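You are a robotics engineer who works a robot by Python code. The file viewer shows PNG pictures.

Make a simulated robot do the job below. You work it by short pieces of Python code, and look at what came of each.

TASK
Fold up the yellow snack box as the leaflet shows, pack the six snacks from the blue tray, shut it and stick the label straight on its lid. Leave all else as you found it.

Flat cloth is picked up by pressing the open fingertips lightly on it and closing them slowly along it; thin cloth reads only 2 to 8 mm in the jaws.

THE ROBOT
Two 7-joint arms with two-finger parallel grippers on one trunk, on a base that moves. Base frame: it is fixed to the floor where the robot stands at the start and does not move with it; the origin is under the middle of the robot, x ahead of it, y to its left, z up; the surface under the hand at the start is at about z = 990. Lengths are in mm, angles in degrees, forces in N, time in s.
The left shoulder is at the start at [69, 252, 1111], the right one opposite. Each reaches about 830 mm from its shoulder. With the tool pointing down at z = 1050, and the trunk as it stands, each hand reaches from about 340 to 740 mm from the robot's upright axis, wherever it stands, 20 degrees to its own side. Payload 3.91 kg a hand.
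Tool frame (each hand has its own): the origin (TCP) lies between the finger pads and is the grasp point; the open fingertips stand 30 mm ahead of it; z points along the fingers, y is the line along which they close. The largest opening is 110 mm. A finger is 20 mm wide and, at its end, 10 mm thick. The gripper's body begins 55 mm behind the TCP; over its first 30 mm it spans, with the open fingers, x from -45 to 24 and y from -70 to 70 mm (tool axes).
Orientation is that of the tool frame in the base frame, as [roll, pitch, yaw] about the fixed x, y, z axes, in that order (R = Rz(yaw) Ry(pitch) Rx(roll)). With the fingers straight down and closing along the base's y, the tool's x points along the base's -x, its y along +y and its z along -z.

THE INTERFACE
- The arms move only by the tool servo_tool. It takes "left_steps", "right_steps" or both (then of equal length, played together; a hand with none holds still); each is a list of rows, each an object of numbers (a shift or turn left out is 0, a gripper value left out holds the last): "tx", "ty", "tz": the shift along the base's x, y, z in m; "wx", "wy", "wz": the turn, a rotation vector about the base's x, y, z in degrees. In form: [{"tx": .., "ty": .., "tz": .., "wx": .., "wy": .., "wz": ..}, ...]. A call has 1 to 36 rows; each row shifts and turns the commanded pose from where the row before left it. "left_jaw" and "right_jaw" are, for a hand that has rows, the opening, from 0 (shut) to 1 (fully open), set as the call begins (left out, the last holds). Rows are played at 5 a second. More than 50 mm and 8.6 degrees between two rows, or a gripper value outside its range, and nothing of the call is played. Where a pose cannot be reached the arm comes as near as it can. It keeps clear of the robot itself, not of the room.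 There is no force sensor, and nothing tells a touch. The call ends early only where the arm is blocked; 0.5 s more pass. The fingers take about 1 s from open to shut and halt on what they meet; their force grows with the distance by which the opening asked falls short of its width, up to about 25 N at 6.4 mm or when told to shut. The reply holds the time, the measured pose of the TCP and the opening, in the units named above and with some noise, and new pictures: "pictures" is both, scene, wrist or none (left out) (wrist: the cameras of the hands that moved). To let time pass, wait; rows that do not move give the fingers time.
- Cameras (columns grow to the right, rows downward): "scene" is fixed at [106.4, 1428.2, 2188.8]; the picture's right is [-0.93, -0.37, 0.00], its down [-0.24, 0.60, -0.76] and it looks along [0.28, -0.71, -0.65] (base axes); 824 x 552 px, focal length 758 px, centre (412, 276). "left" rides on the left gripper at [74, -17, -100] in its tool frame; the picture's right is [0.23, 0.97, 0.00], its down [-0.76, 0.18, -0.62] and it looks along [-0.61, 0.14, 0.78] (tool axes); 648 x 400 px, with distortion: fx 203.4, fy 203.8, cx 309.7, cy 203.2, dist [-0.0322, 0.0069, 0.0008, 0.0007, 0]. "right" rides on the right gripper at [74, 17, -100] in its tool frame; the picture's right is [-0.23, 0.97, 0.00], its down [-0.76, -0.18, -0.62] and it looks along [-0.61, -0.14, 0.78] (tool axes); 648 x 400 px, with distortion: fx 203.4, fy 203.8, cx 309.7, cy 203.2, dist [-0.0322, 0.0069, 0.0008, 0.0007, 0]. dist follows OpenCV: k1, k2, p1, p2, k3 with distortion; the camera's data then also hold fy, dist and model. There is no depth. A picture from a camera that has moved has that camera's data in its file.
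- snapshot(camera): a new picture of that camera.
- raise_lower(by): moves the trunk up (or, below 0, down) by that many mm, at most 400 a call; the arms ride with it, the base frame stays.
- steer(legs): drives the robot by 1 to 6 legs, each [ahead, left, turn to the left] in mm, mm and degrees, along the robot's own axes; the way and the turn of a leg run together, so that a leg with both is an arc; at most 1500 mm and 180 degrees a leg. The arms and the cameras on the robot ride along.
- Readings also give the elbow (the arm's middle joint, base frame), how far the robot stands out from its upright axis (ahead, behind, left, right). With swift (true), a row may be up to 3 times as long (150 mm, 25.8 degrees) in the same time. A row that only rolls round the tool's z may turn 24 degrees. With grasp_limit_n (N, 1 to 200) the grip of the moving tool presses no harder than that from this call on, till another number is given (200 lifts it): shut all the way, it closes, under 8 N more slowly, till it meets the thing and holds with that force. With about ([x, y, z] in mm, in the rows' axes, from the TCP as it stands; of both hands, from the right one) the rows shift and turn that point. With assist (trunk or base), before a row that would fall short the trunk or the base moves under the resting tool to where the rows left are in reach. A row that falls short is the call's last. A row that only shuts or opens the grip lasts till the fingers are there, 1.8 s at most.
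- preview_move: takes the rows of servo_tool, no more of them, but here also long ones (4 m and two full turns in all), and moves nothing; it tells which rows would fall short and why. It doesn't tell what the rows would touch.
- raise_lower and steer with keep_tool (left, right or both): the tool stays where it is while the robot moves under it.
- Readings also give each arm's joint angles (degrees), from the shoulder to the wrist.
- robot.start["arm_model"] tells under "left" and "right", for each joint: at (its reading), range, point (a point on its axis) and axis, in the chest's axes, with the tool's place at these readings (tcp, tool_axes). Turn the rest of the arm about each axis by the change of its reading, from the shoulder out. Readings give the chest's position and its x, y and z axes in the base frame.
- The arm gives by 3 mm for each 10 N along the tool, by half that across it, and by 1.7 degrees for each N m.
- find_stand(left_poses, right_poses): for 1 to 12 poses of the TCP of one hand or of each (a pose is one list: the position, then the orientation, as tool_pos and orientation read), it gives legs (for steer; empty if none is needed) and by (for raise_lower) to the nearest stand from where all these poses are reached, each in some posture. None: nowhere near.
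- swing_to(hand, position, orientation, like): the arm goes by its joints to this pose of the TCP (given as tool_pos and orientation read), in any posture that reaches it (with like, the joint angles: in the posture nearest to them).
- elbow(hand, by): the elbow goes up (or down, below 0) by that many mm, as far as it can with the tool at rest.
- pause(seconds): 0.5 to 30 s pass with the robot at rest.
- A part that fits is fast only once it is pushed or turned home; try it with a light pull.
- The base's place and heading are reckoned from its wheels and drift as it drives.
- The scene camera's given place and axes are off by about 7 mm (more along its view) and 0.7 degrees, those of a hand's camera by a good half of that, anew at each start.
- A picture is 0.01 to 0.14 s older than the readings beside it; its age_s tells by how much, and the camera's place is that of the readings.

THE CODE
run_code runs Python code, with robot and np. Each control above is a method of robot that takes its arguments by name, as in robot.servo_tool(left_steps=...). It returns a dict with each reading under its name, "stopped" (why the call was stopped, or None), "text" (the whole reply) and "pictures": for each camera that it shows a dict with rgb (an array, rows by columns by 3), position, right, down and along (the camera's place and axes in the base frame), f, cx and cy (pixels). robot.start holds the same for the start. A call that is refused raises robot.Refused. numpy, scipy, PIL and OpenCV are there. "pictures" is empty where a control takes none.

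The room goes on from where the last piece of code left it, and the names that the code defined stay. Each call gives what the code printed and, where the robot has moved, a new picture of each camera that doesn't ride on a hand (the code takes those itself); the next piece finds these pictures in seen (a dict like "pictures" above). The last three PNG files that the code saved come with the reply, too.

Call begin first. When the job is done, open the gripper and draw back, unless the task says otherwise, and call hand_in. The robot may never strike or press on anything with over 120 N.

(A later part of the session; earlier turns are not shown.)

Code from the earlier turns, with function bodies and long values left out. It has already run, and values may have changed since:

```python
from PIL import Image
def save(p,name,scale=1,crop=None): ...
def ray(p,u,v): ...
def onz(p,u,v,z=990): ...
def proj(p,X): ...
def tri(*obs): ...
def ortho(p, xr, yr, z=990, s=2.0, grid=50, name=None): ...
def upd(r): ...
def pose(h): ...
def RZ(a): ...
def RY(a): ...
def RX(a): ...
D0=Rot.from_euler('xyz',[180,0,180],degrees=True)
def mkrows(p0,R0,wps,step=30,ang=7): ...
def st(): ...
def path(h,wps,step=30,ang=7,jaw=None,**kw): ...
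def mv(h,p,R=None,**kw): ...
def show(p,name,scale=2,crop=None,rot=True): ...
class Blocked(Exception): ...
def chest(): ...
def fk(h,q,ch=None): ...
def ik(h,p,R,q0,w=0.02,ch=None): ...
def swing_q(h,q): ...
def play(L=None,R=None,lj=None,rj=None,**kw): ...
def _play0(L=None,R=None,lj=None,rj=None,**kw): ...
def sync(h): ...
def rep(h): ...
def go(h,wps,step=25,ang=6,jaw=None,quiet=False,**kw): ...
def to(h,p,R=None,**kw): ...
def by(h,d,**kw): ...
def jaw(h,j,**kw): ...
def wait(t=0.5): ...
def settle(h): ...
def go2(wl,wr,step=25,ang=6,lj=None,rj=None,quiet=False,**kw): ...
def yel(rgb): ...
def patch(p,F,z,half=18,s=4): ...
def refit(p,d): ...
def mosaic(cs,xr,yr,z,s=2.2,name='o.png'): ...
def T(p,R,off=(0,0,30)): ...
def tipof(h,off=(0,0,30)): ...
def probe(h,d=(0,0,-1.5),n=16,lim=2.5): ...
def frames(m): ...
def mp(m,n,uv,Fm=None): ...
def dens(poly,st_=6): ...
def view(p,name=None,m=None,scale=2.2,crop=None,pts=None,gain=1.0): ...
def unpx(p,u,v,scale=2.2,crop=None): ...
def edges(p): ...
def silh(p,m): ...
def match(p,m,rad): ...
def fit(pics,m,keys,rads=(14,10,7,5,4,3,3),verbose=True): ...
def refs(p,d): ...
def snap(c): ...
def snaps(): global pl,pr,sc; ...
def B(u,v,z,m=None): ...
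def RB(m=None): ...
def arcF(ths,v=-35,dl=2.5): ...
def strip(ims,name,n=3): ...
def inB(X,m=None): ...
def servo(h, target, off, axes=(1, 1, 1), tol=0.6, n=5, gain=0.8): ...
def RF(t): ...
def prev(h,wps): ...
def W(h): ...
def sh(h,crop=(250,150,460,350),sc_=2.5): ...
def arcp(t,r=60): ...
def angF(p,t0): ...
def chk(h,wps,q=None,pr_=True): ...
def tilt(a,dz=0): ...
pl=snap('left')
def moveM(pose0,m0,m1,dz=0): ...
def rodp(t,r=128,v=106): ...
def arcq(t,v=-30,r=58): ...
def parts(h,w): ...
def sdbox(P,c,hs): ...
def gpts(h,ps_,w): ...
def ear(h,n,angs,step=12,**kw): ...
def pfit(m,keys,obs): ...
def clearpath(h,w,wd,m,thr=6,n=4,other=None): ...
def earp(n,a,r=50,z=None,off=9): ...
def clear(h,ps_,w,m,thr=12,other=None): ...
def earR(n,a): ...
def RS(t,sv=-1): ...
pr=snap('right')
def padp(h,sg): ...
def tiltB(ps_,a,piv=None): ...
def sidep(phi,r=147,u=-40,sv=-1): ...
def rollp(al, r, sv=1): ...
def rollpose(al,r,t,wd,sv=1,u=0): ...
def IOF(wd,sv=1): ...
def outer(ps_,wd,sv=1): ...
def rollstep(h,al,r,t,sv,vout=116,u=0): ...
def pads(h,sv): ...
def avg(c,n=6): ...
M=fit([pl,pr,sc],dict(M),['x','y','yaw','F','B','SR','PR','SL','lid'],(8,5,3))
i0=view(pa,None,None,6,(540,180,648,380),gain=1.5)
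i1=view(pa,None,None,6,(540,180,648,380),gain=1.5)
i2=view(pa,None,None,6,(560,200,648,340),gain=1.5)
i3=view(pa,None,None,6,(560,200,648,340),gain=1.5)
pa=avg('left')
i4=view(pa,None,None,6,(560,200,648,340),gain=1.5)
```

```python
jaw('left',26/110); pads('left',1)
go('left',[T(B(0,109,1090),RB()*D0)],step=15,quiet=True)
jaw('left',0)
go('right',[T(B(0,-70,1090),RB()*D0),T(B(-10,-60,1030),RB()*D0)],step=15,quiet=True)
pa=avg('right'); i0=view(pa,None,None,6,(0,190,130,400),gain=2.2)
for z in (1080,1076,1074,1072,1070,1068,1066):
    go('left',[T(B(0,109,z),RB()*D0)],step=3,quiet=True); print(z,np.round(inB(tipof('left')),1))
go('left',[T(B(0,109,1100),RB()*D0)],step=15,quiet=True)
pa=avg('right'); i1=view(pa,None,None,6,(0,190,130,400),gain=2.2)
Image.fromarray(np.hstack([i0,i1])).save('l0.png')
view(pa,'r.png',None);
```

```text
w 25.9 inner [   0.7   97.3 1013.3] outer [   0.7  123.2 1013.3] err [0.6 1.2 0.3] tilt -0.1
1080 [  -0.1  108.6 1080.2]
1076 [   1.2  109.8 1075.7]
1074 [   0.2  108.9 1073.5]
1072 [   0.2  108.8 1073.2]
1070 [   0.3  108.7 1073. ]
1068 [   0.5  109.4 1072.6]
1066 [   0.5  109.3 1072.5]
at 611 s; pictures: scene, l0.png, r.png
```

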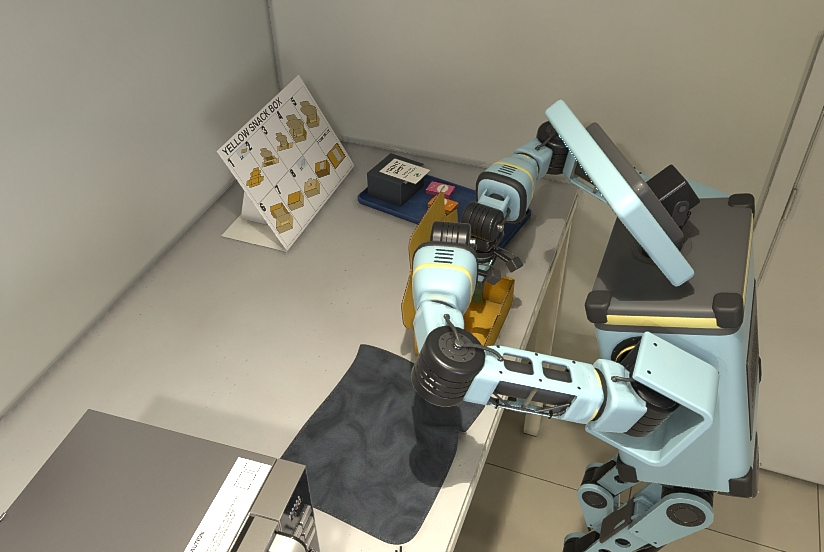

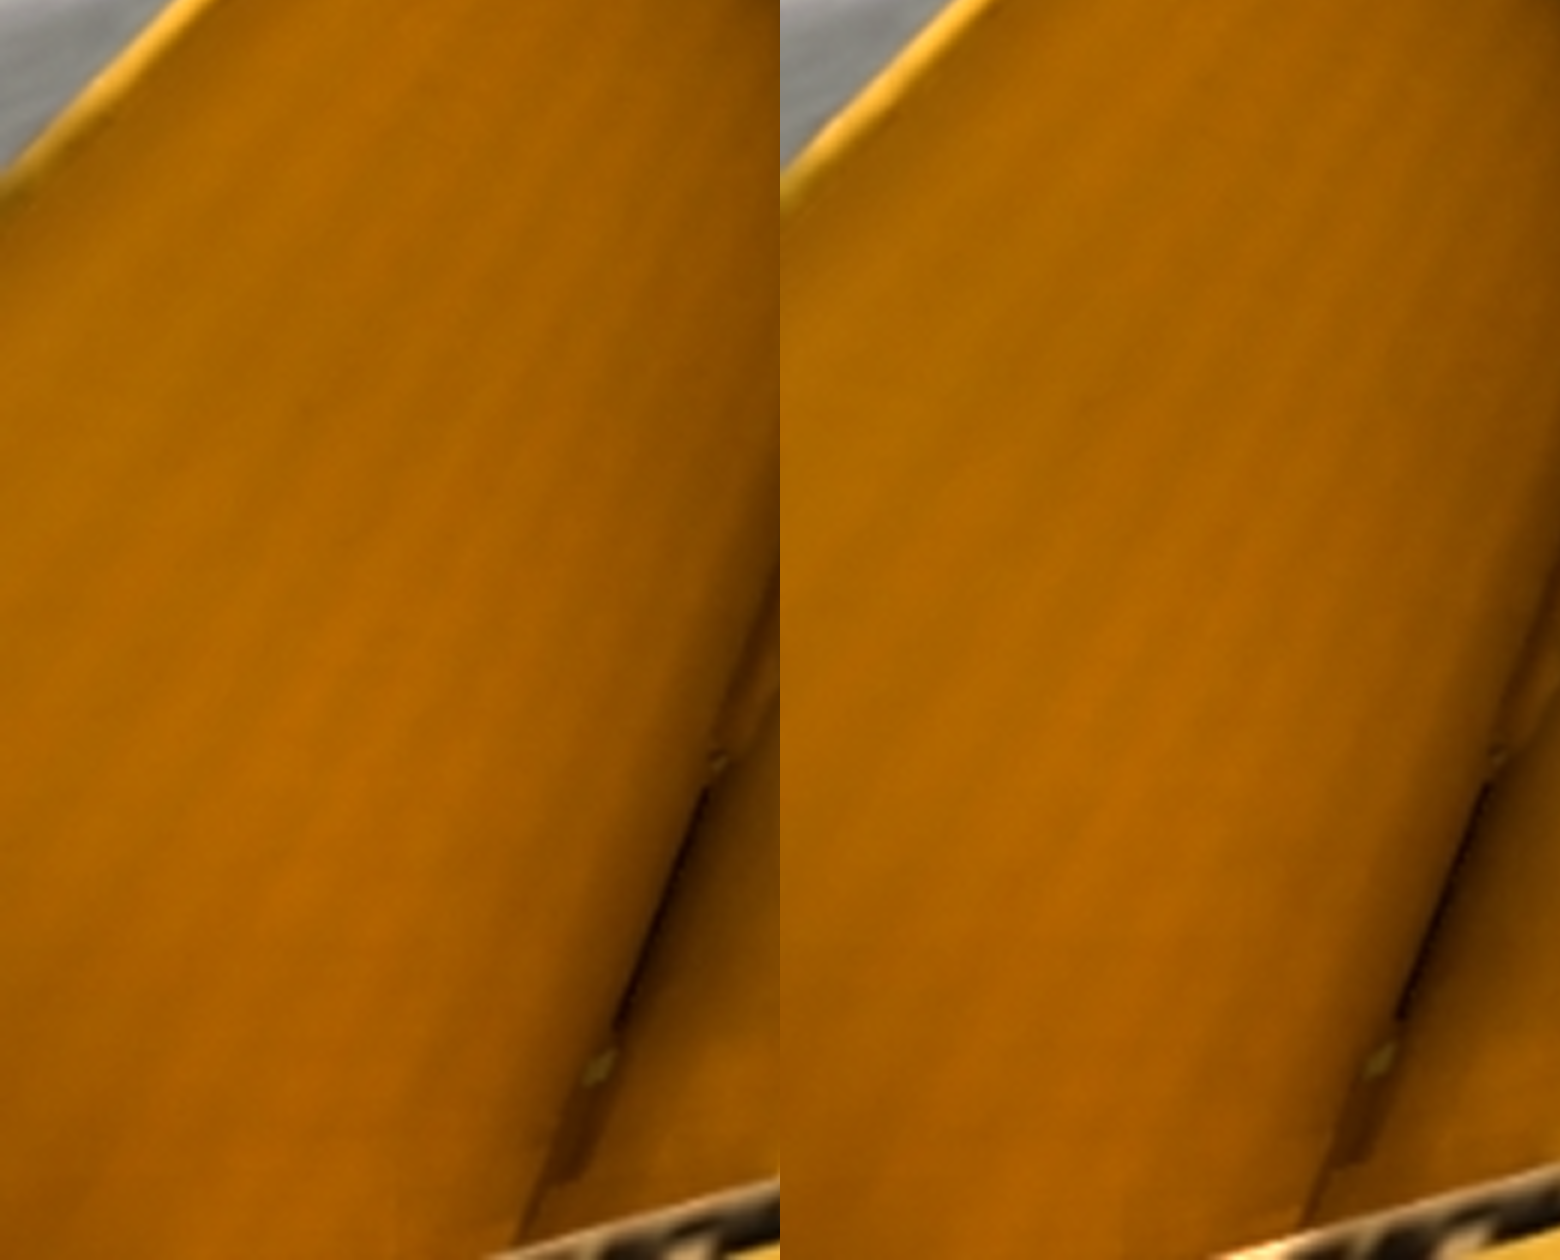

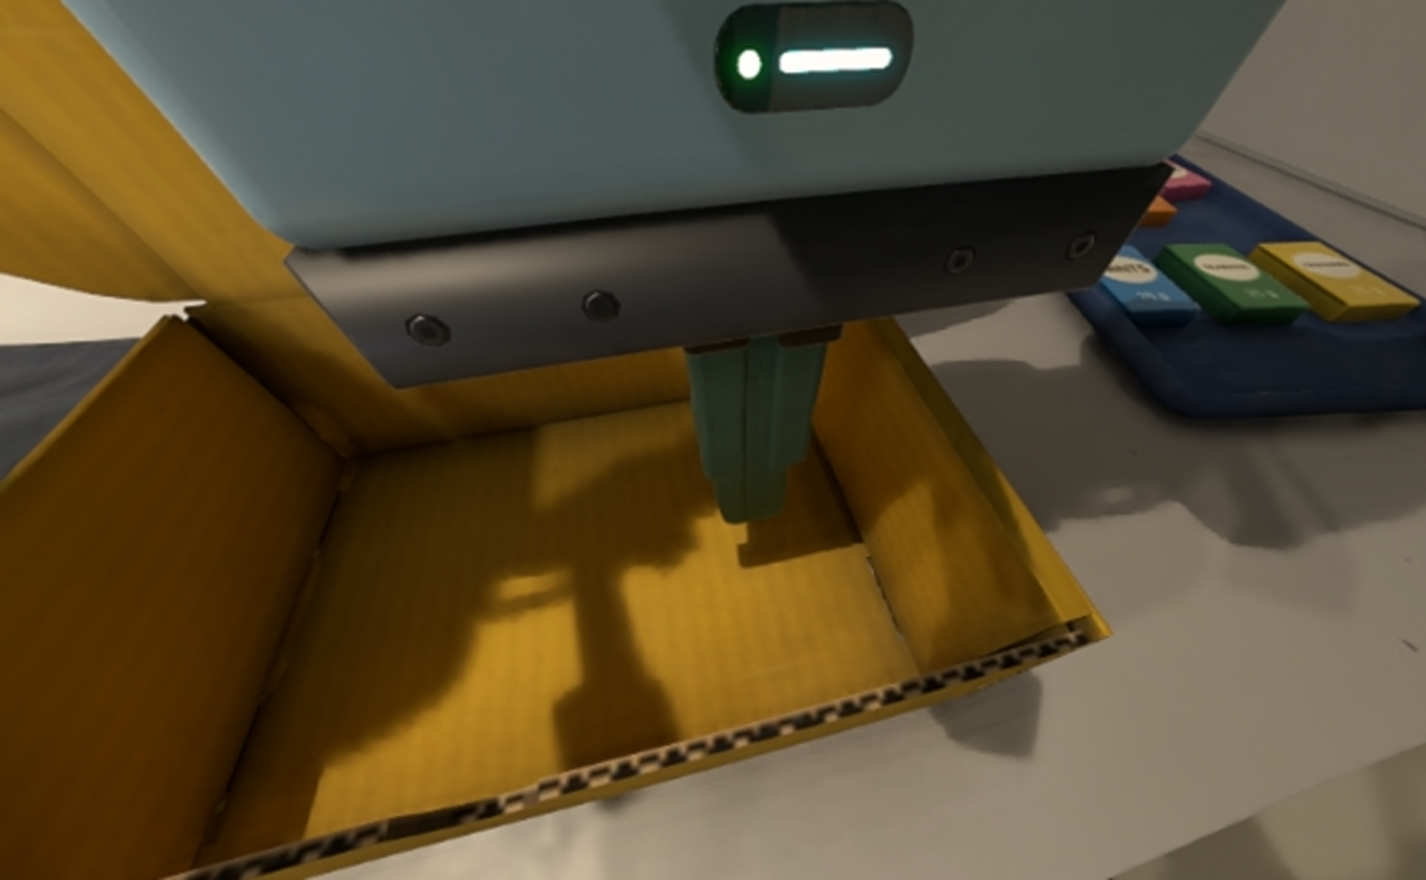

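```python
def touch(h,u,v,zs,R=None):
    R=R or RB()*D0
    for z in zs:
        go(h,[T(B(u,v,z),R)],step=12,quiet=True); print(h,z,np.round(inB(tipof(h)),1))
touch('right',10,-60,(1000,995,992,990))
go('right',[T(B(0,-70,1110),RB()*D0),T(B(0,-160,1150),RB()*D0)],step=25,quiet=True)
go('left',[T(B(10,60,1100),RB()*D0)],step=25,quiet=True)
touch('left',10,60,(1000,995,992,990))
go('left',[T(B(0,70,1110),RB()*D0),T(B(-10,180,1150),RB()*D0)],step=25,quiet=True)
snaps()
M.update(SL=90,PL=90,IL=90,SR=90,PR=90,IR=90,F=90,B=90)
M=fit([pl,pr,sc],dict(M),['x','y','yaw','lid','tuck','WL','WR'],(8,5,3))
view(sc,'c.png',M,4,(350,140,560,400)); view(pr,'r.png',M); view(pl,'l.png',M)
```

```text
right 1000 [ 11.6 -60.5 999.1]
right 995 [ 11.6 -61.3 994. ]
right 992 [ 11.  -61.1 993.3]
right 990 [ 11.  -61.1 993.3]
left 1000 [ 10.6  58.4 998.8]
left 995 [ 11.7  59.5 993.3]
left 992 [ 11.7  59.5 992.8]
left 990 [ 11.8  60.2 992.7]
{'x': 465.7, 'y': 263.7, 'yaw': -0.1, 'z': 993, 'F': 90, 'B': 90, 'lid': -4.2, 'WL': 3.5, 'pitch': 0, 'roll': 0, 'SL': 90, 'FL': 91, 'FR': 90, 'BL': 86, 'BR': 90, 'SR': 90, 'PR': 90, 'IR': 90, 'PL': 90, 'IL': 90, 'tuck': -1.1, 'WR': -10.9} res 0.93 {'base': 191, 'F': 181, 'FL': 7, 'BL': 29, 'SL': 111, 'WL': 88, 'SR': 159, 'PR': 32, 'WR': 38, 'PL': 29, 'FR': 49, 'B': 11, 'tuck': 87}
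at 624 s; pictures: scene, c.png, r.png, l.png
```

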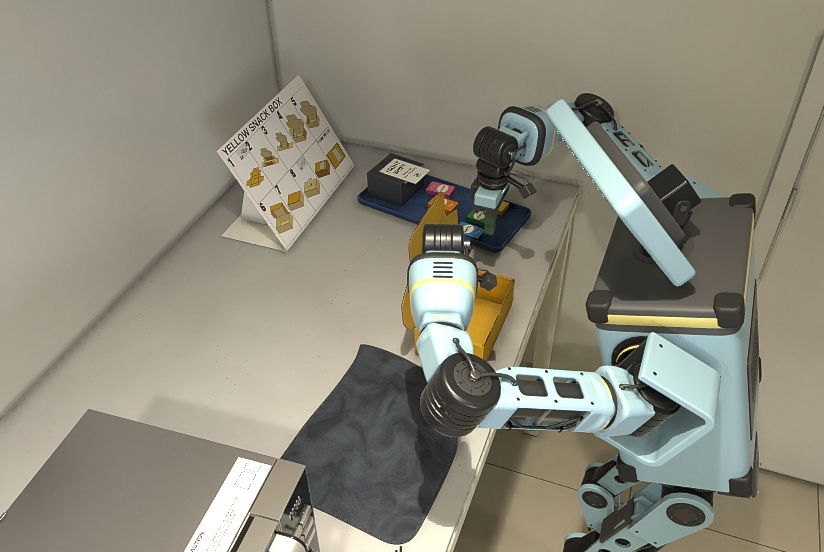

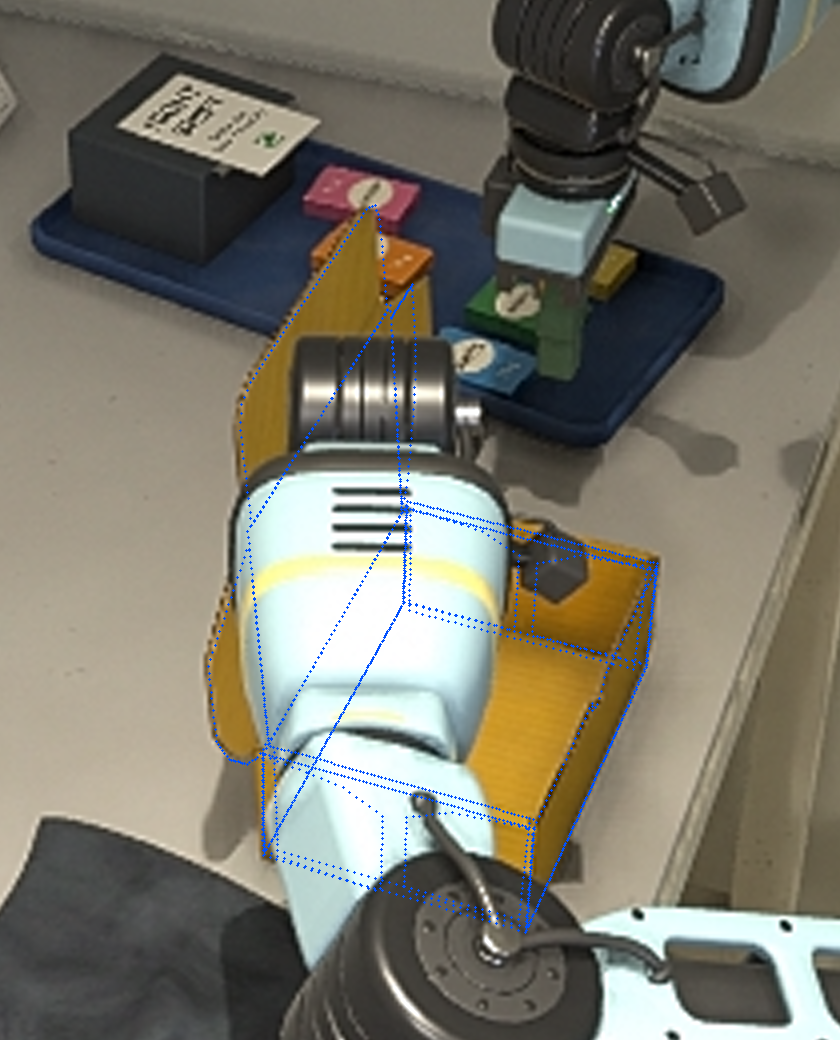

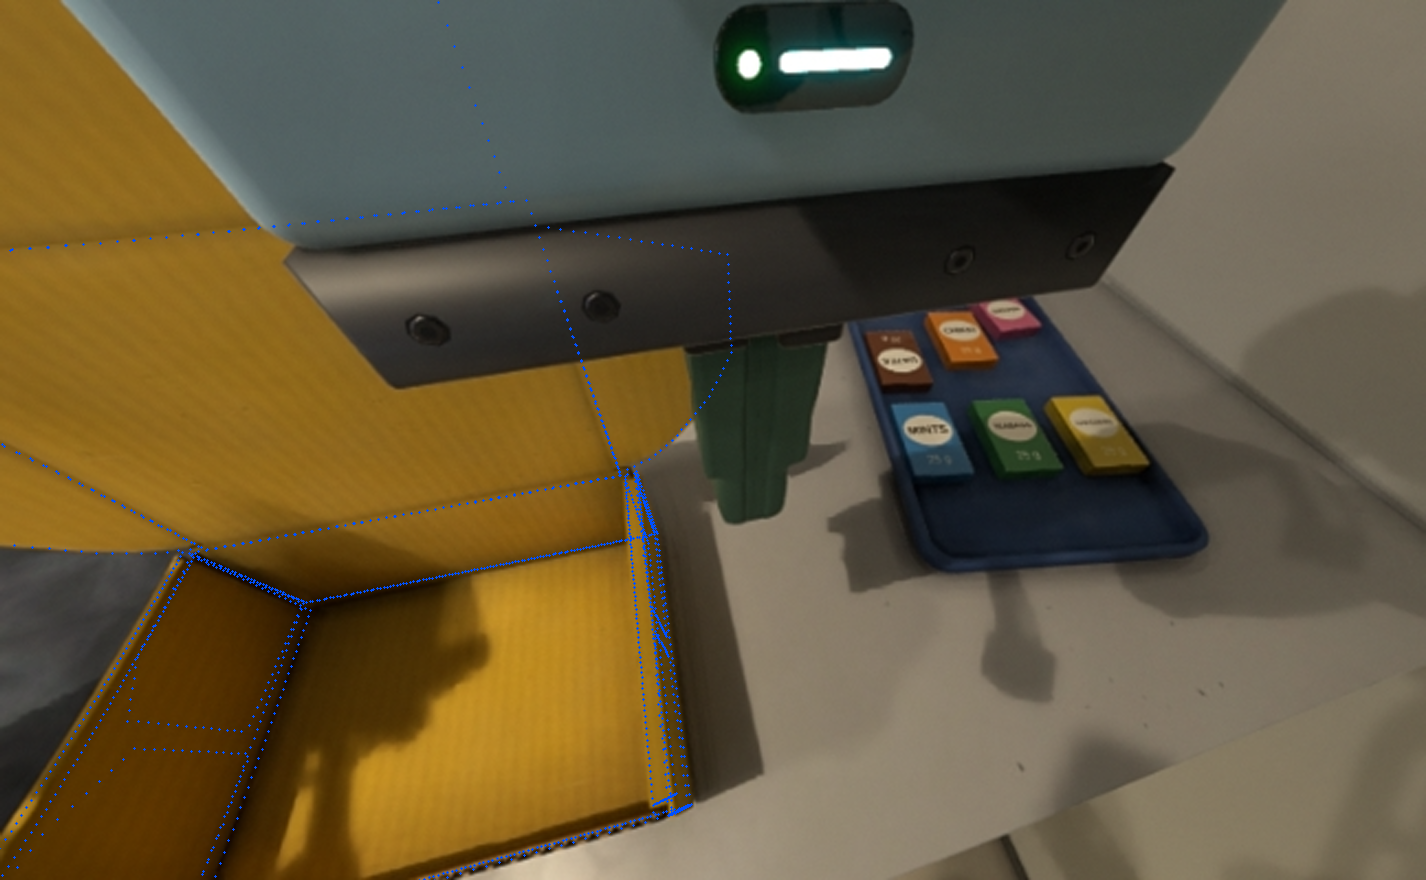

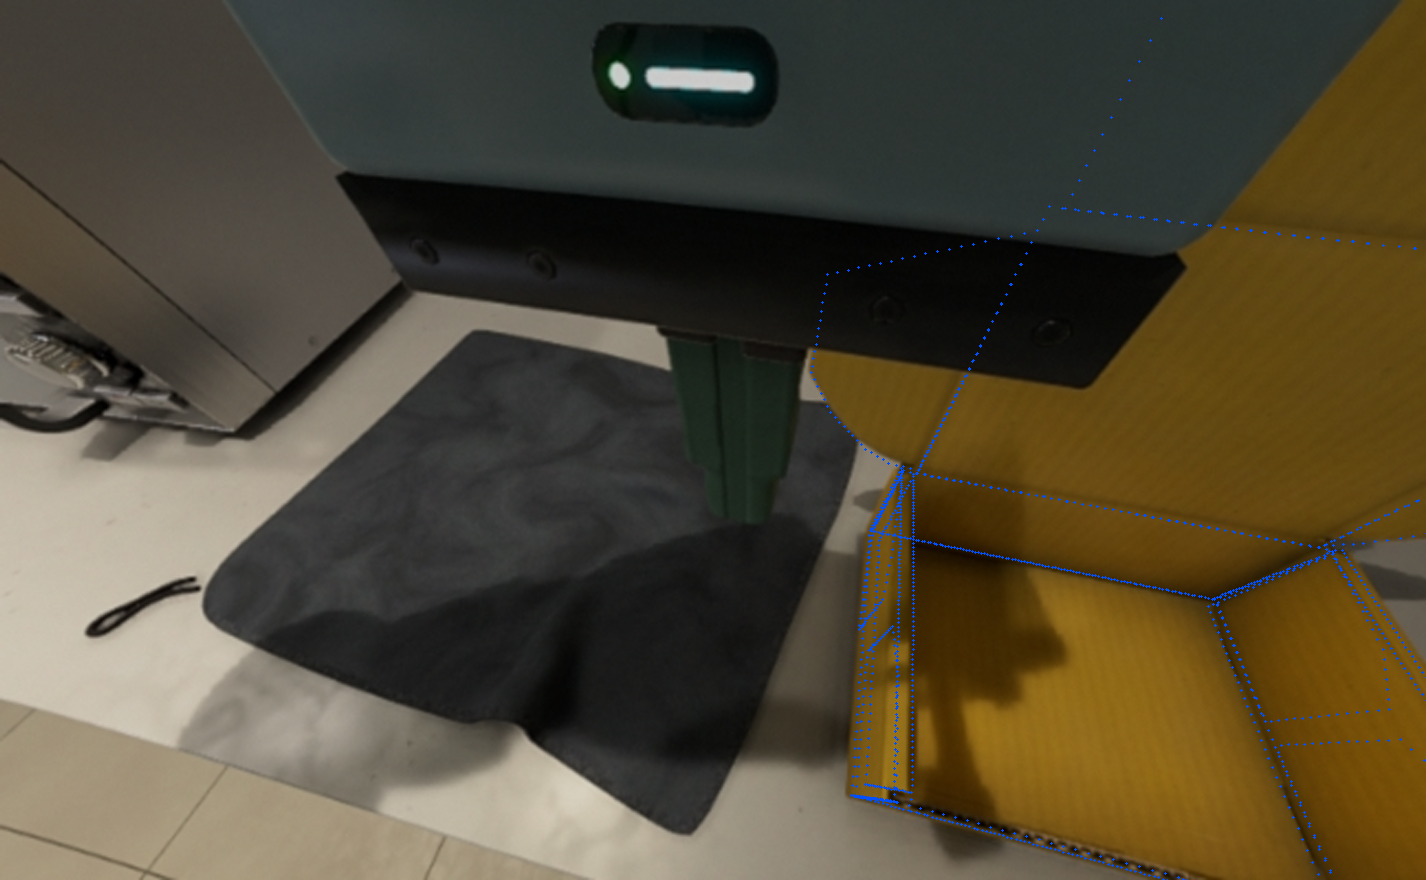

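```python
jaw('right',0.3)
go('right',[T(B(0,-109,1100),RB()*D0),T(B(0,-109,1015),RB()*D0)],step=20,quiet=True); pads('right',-1)
pa=avg('right',8); i5=view(pa,None,None,6,(0,200,88,340),gain=2.6)[:,::-1]
i6=view(pa,None,None,6,(20,200,108,340),gain=2.6)[:,::-1]
Image.fromarray(np.hstack([i4,i5,i6])).save('l0.png')
view(pa,'r.png',None,gain=1.5);
```

```text
w 33.0 inner [  -0.   -93.7 1013.6] outer [  -0.1 -126.7 1013.6] err [-0.  -1.2 -1.4] tilt -0.1
at 627 s; pictures: scene, l0.png, r.png
```

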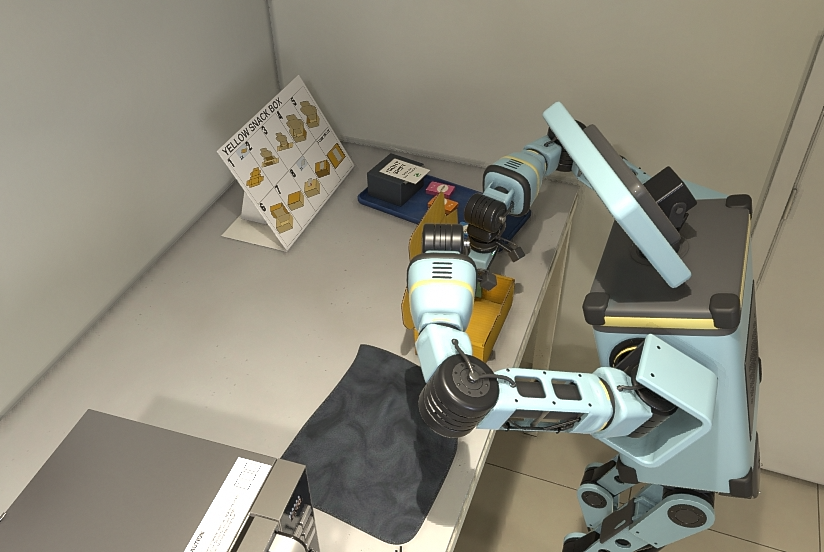

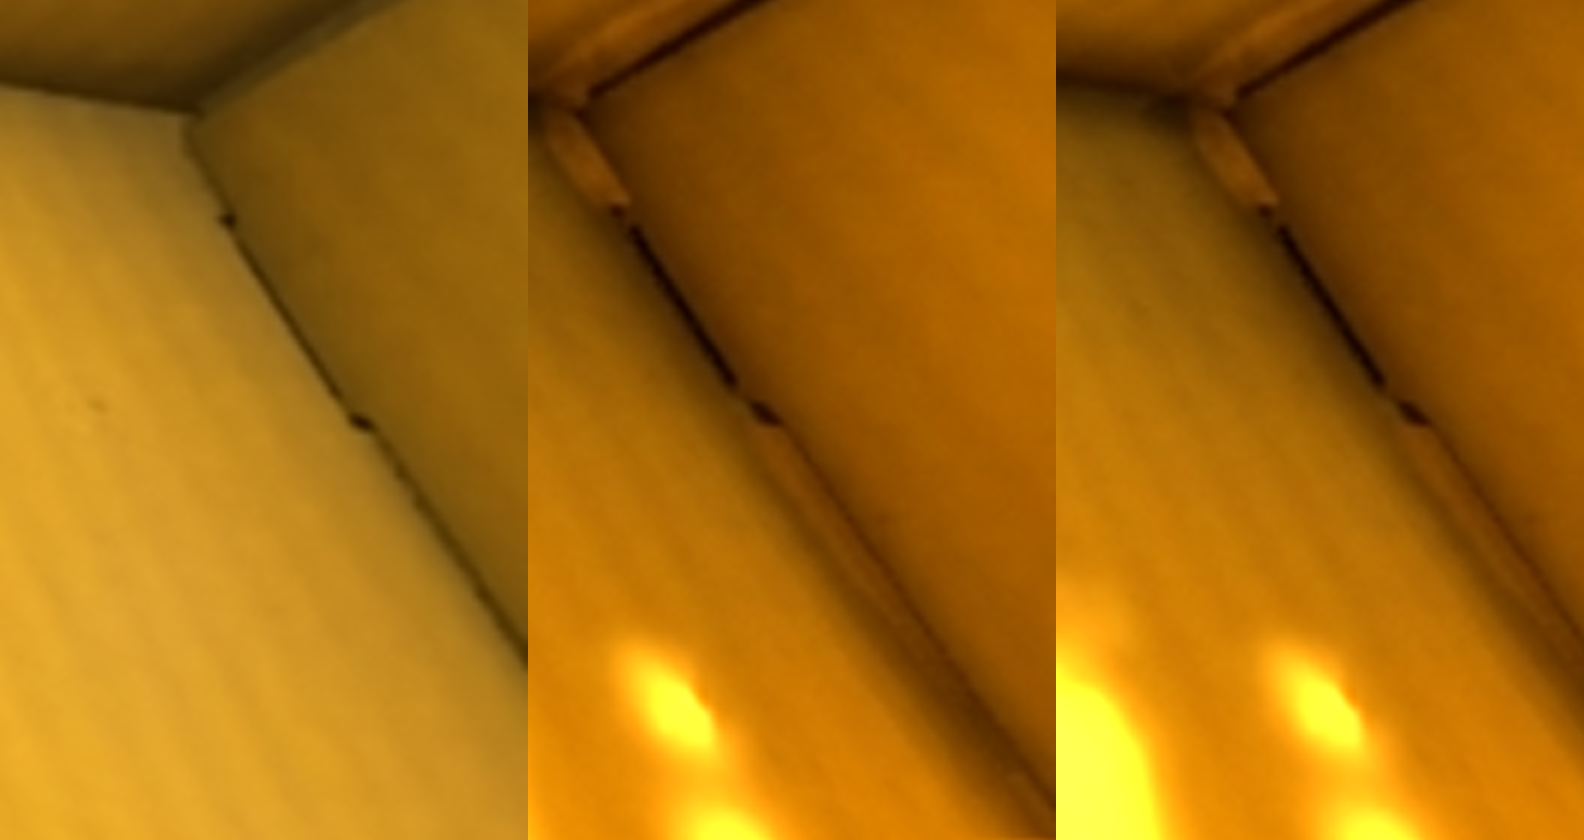

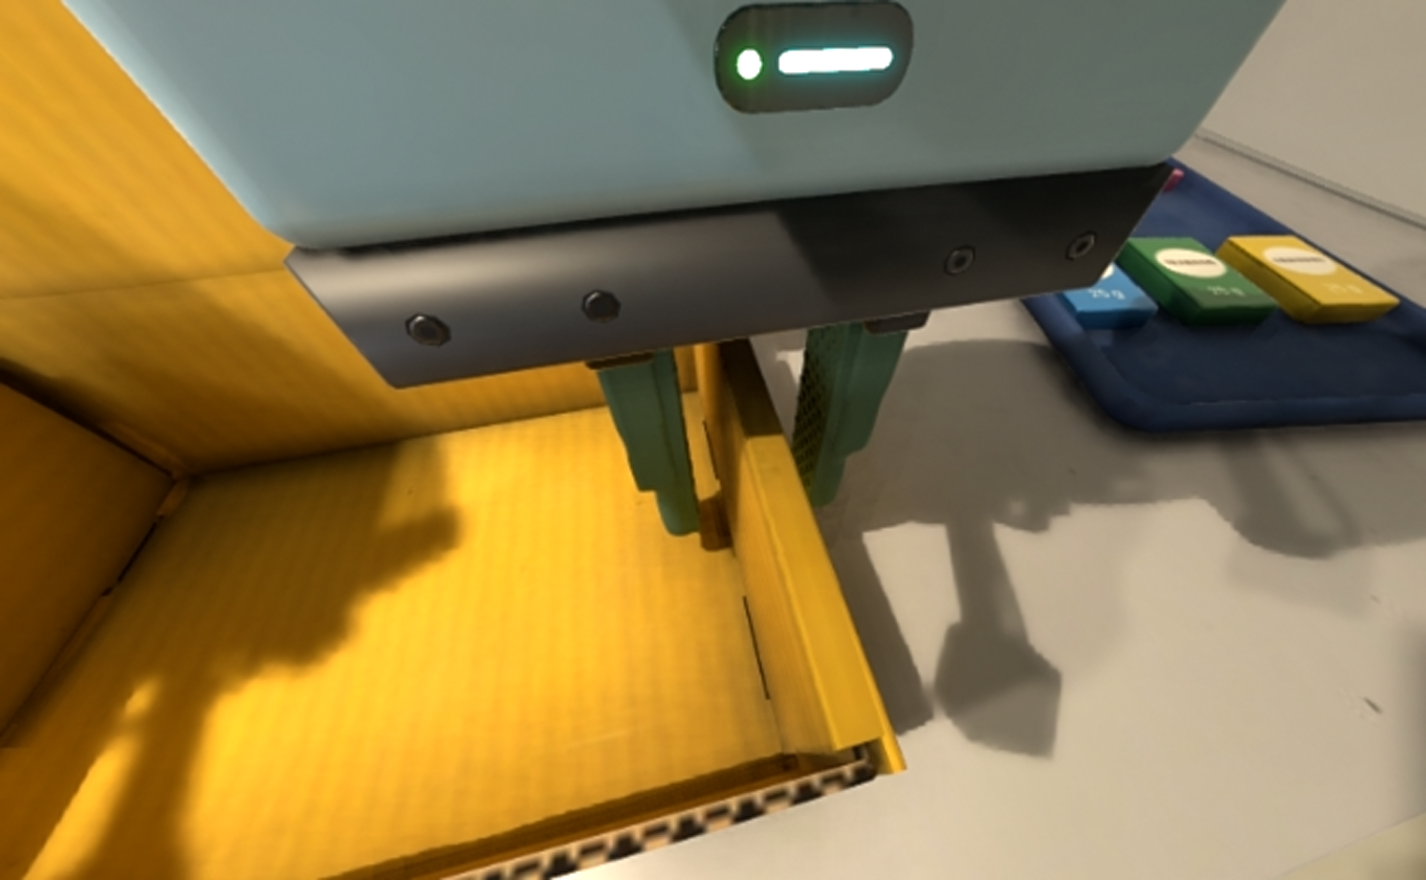

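```python
jaw('right',0); pads('right',-1)
go('left',[T(B(0,109,1100),RB()*D0)],step=25,jaw=0.25,quiet=True)
go('left',[T(B(0,109.5,999),RS(-1,1))],step=15,quiet=True); pads('left',1)
jaw('left',0); pads('left',1)
for v,t in ((110.5,-2.5),(111,-4)):
    go('left',[T(B(0,v,998.5),RS(t,1))],step=3,ang=2,quiet=True); pads('left',1)
pa=avg('right',6); i5=view(pa,None,None,6,(0,200,88,340),gain=2.6)[:,::-1]
jaw('left',0.25); pads('left',1)
pa=avg('right',6); i6=view(pa,None,None,6,(0,200,88,340),gain=2.6)[:,::-1]
Image.fromarray(np.hstack([i4,i5,i6])).save('l0.png')
```

```text
w 9.3 inner [  -0.2 -105.4 1013.7] outer [  -0.2 -114.7 1013.7] err [-0.1 -1.1 -1.3] tilt 0.0
w 28.1 inner [  1.4  95.6 997. ] outer [  1.5 123.7 997.6] err [ 1.6  0.1 -1.7] tilt -1.1
w 9.0 inner [  1.6 104.7 997.7] outer [  1.6 113.7 997.7] err [ 1.5 -0.  -1.3] tilt -0.5
w 9.0 inner [  0.6 104.7 997.9] outer [  0.6 113.7 998.1] err [ 0.5 -0.6 -0.5] tilt -1.0
w 9.4 inner [  2.6 106.  998.8] outer [  2.6 115.4 999. ] err [2.4 0.9 0.5] tilt -1.6
w 27.2 inner [  0.4  97.5 997.1] outer [  0.5 124.6 999.1] err [ 0.4 -0.1 -0.4] tilt -4.2
at 633 s; pictures: scene, l0.png
```

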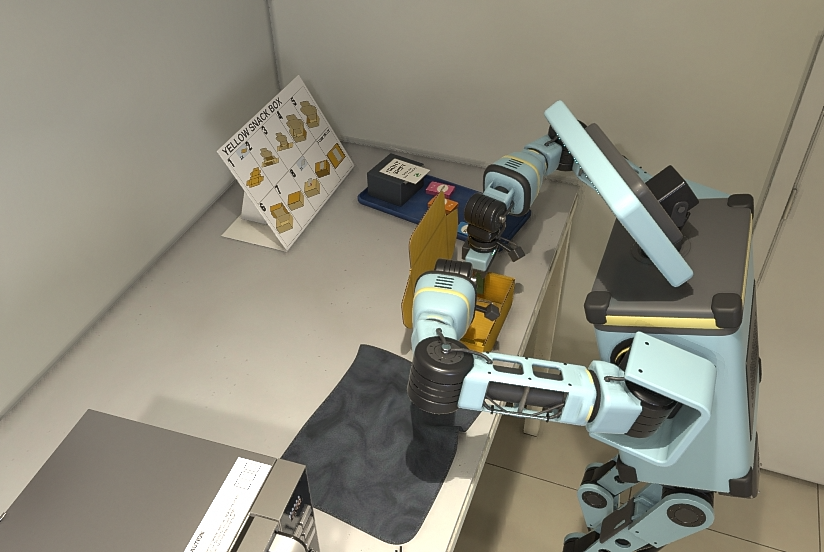

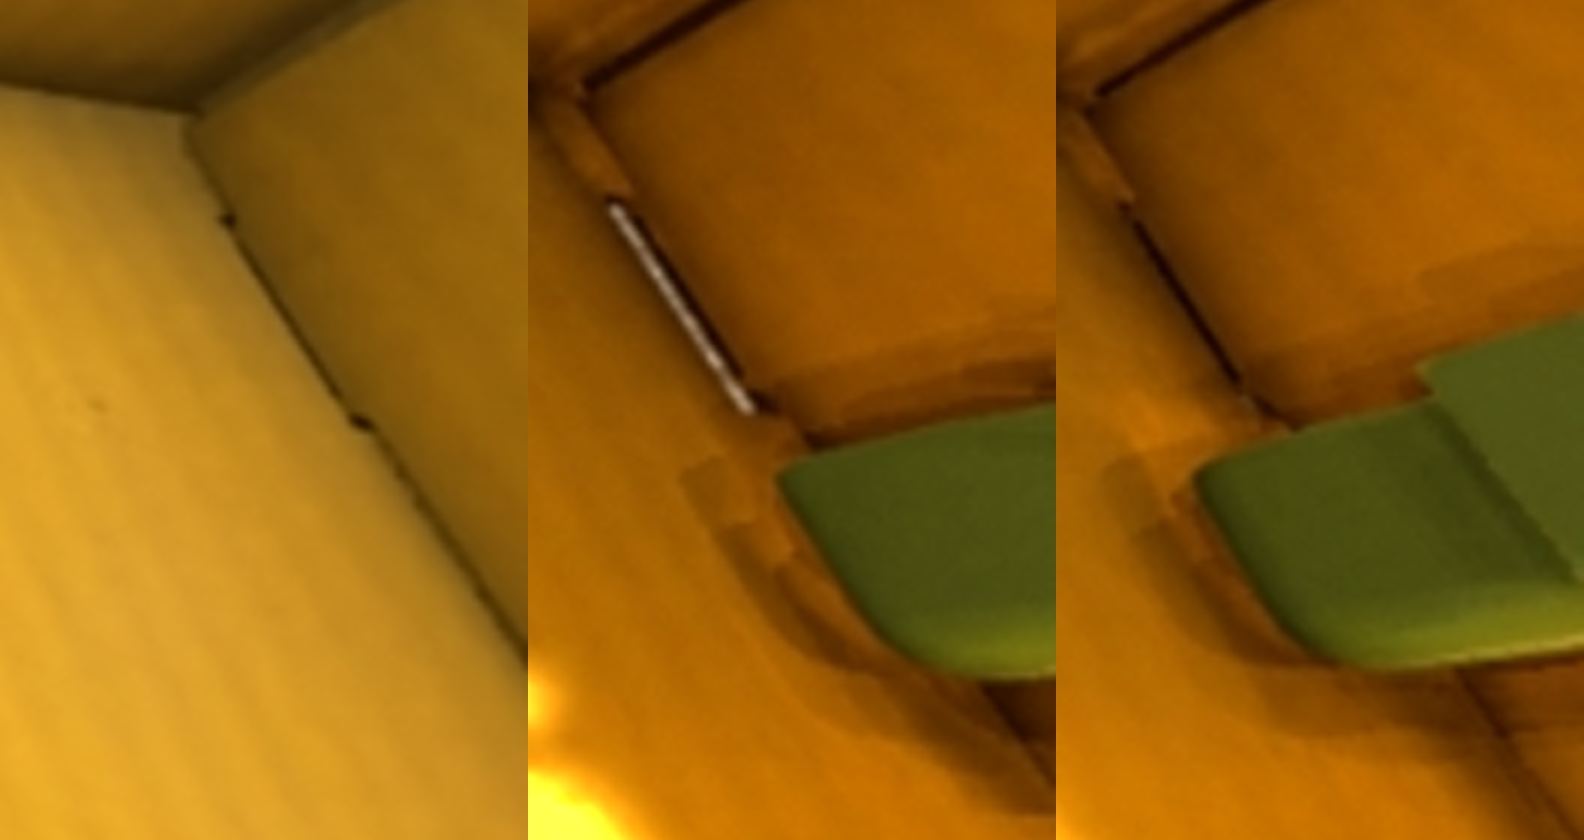

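```python
go('left',[T(B(0,110,1015),RS(0,1)),T(B(0,110,1090),RB()*D0)],step=15,quiet=True)
jaw('left',0)
touch('left',0,109,(1080,1076,1074,1072,1070,1068,1066,1064))
pa=avg('right',6); i5=view(pa,None,None,6,(0,200,88,340),gain=2.6)[:,::-1]
go('left',[T(B(0,109,1100),RB()*D0)],step=15,quiet=True)
pa=avg('right',6); i6=view(pa,None,None,6,(0,200,88,340),gain=2.6)[:,::-1]
Image.fromarray(np.hstack([i4,i5,i6])).save('l0.png')
```

```text
left 1080 [   0.6  108.1 1080.6]
left 1076 [   1.7  107.9 1075.5]
left 1074 [   1.1  107.3 1073.2]
left 1072 [   1.5  108.3 1072.7]
left 1070 [   1.5  108.1 1072.3]
left 1068 [   1.5  108.1 1072.2]
left 1066 [   1.4  107.8 1070. ]
left 1064 [   1.3  107.5 1069.7]
at 641 s; pictures: scene, l0.png
```

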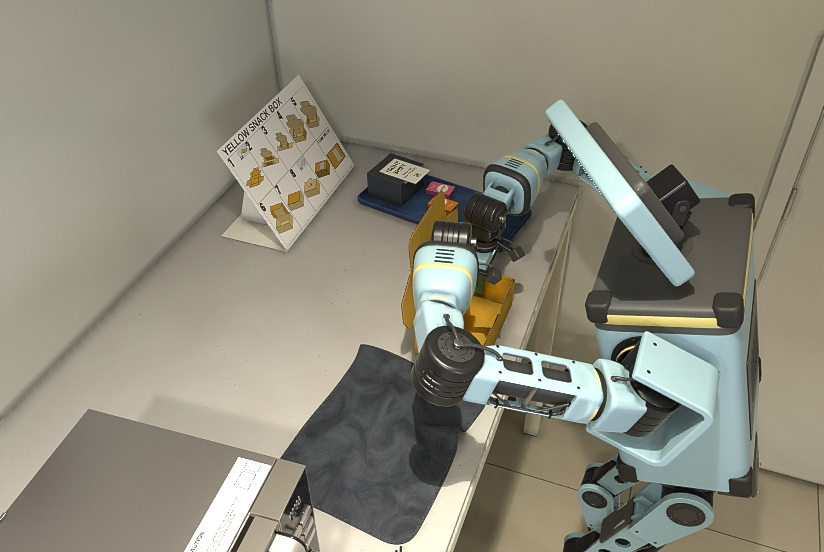

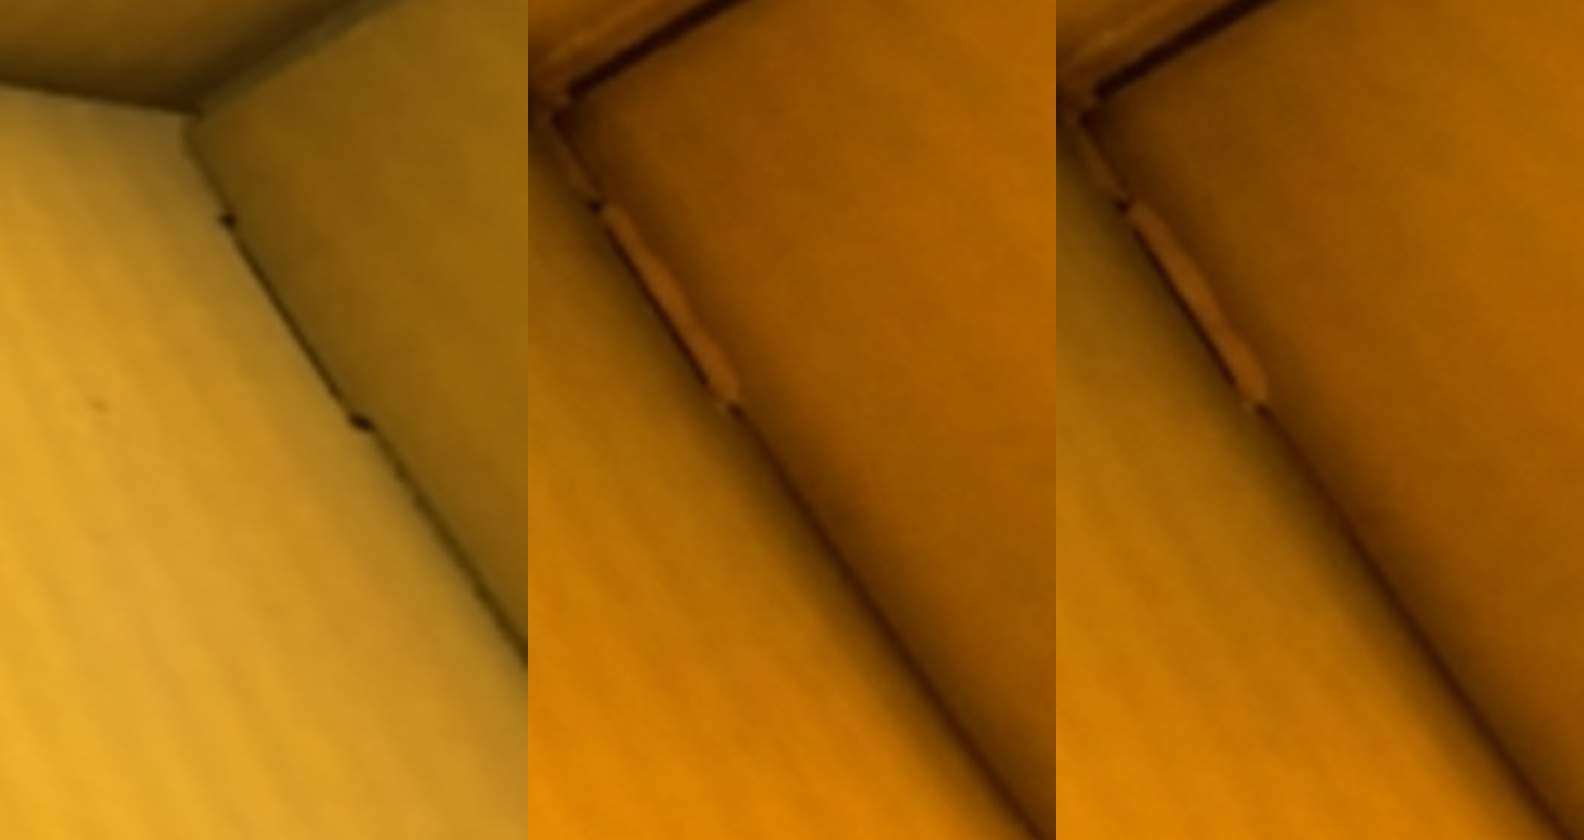

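```python
jaw('right',0.25)
go('right',[T(B(0,-108.5,1090),RB()*D0)],step=15,quiet=True); jaw('right',0)
go('left',[T(B(0,109.5,1095),RB()*D0)],step=25,jaw=0.25,quiet=True)
go('left',[T(B(0,109.5,1015),RB()*D0)],step=20,quiet=True)
pa=avg('left',6); i5=view(pa,None,None,6,(560,200,648,340),gain=1.5)
touch('right',0,-106,(1080,1074,1071,1068,1066,1064,1062))
go('right',[T(B(0,-108,1100),RB()*D0)],step=15,quiet=True)
pa=avg('left',6); i6=view(pa,None,None,6,(560,200,648,340),gain=1.5)
Image.fromarray(np.hstack([i5,i6])).save('l0.png')
```

```text
right 1080 [   2.  -107.4 1079.5]
right 1074 [   1.9 -107.3 1074.8]
right 1071 [   0.3 -106.6 1073. ]
right 1068 [   0.2 -106.3 1072.8]
right 1066 [   1.  -106.6 1071.9]
right 1064 [   1.1 -106.4 1071.7]
right 1062 [   1.  -106.3 1071.6]
at 650 s; pictures: scene, l0.png
```

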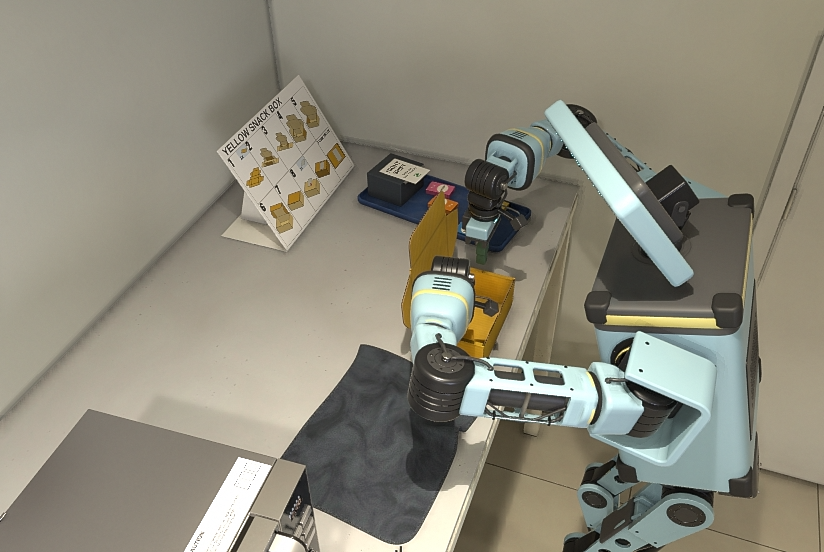

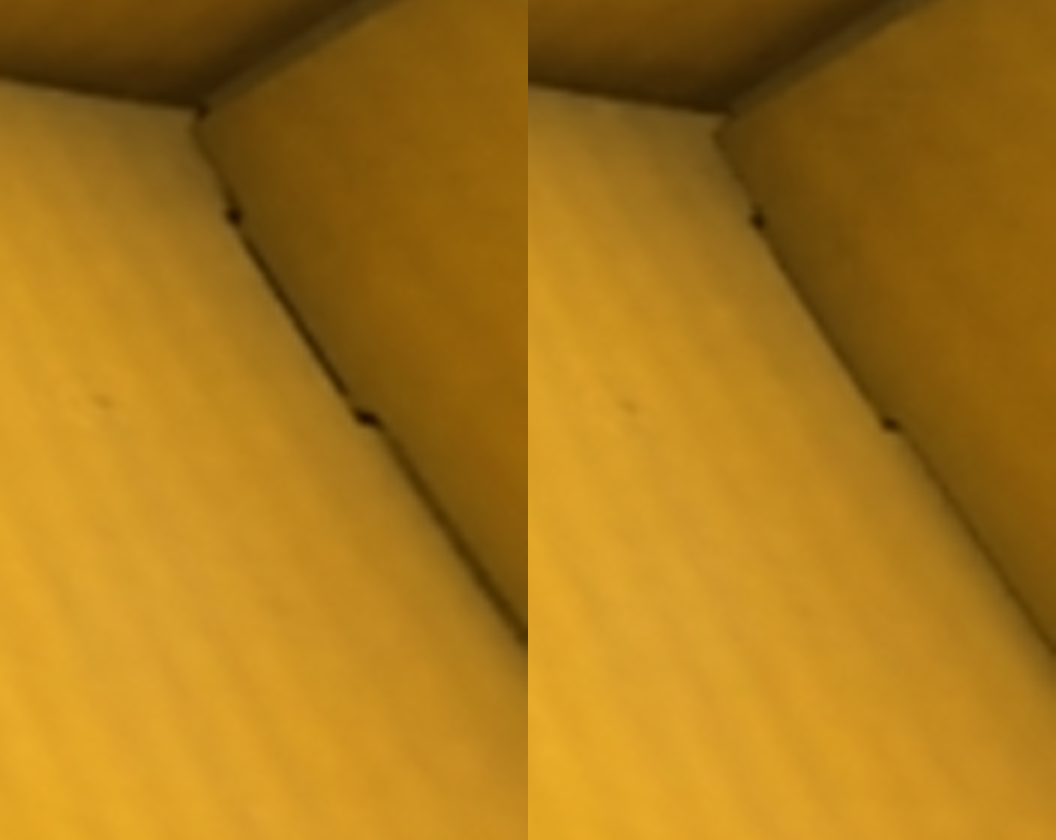

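```python
go('left',[T(B(0,109.5,1085),RB()*D0),T(B(10,75,1085),RB()*D0)],step=20,quiet=True)
go('right',[T(B(10,-85,1085),RB()*D0)],step=20,quiet=True)
pa=avg('left',6); pb=avg('right',6)
i5=view(pa,None,None,5,(480,220,648,400),gain=1.5); i6=view(pb,None,None,5,(0,220,168,400),gain=2.6)
Image.fromarray(np.hstack([i6,i5])).save('l0.png'); view(pa,'l.png');
```

```text
at 653 s; pictures: scene, l0.png, l.png
```

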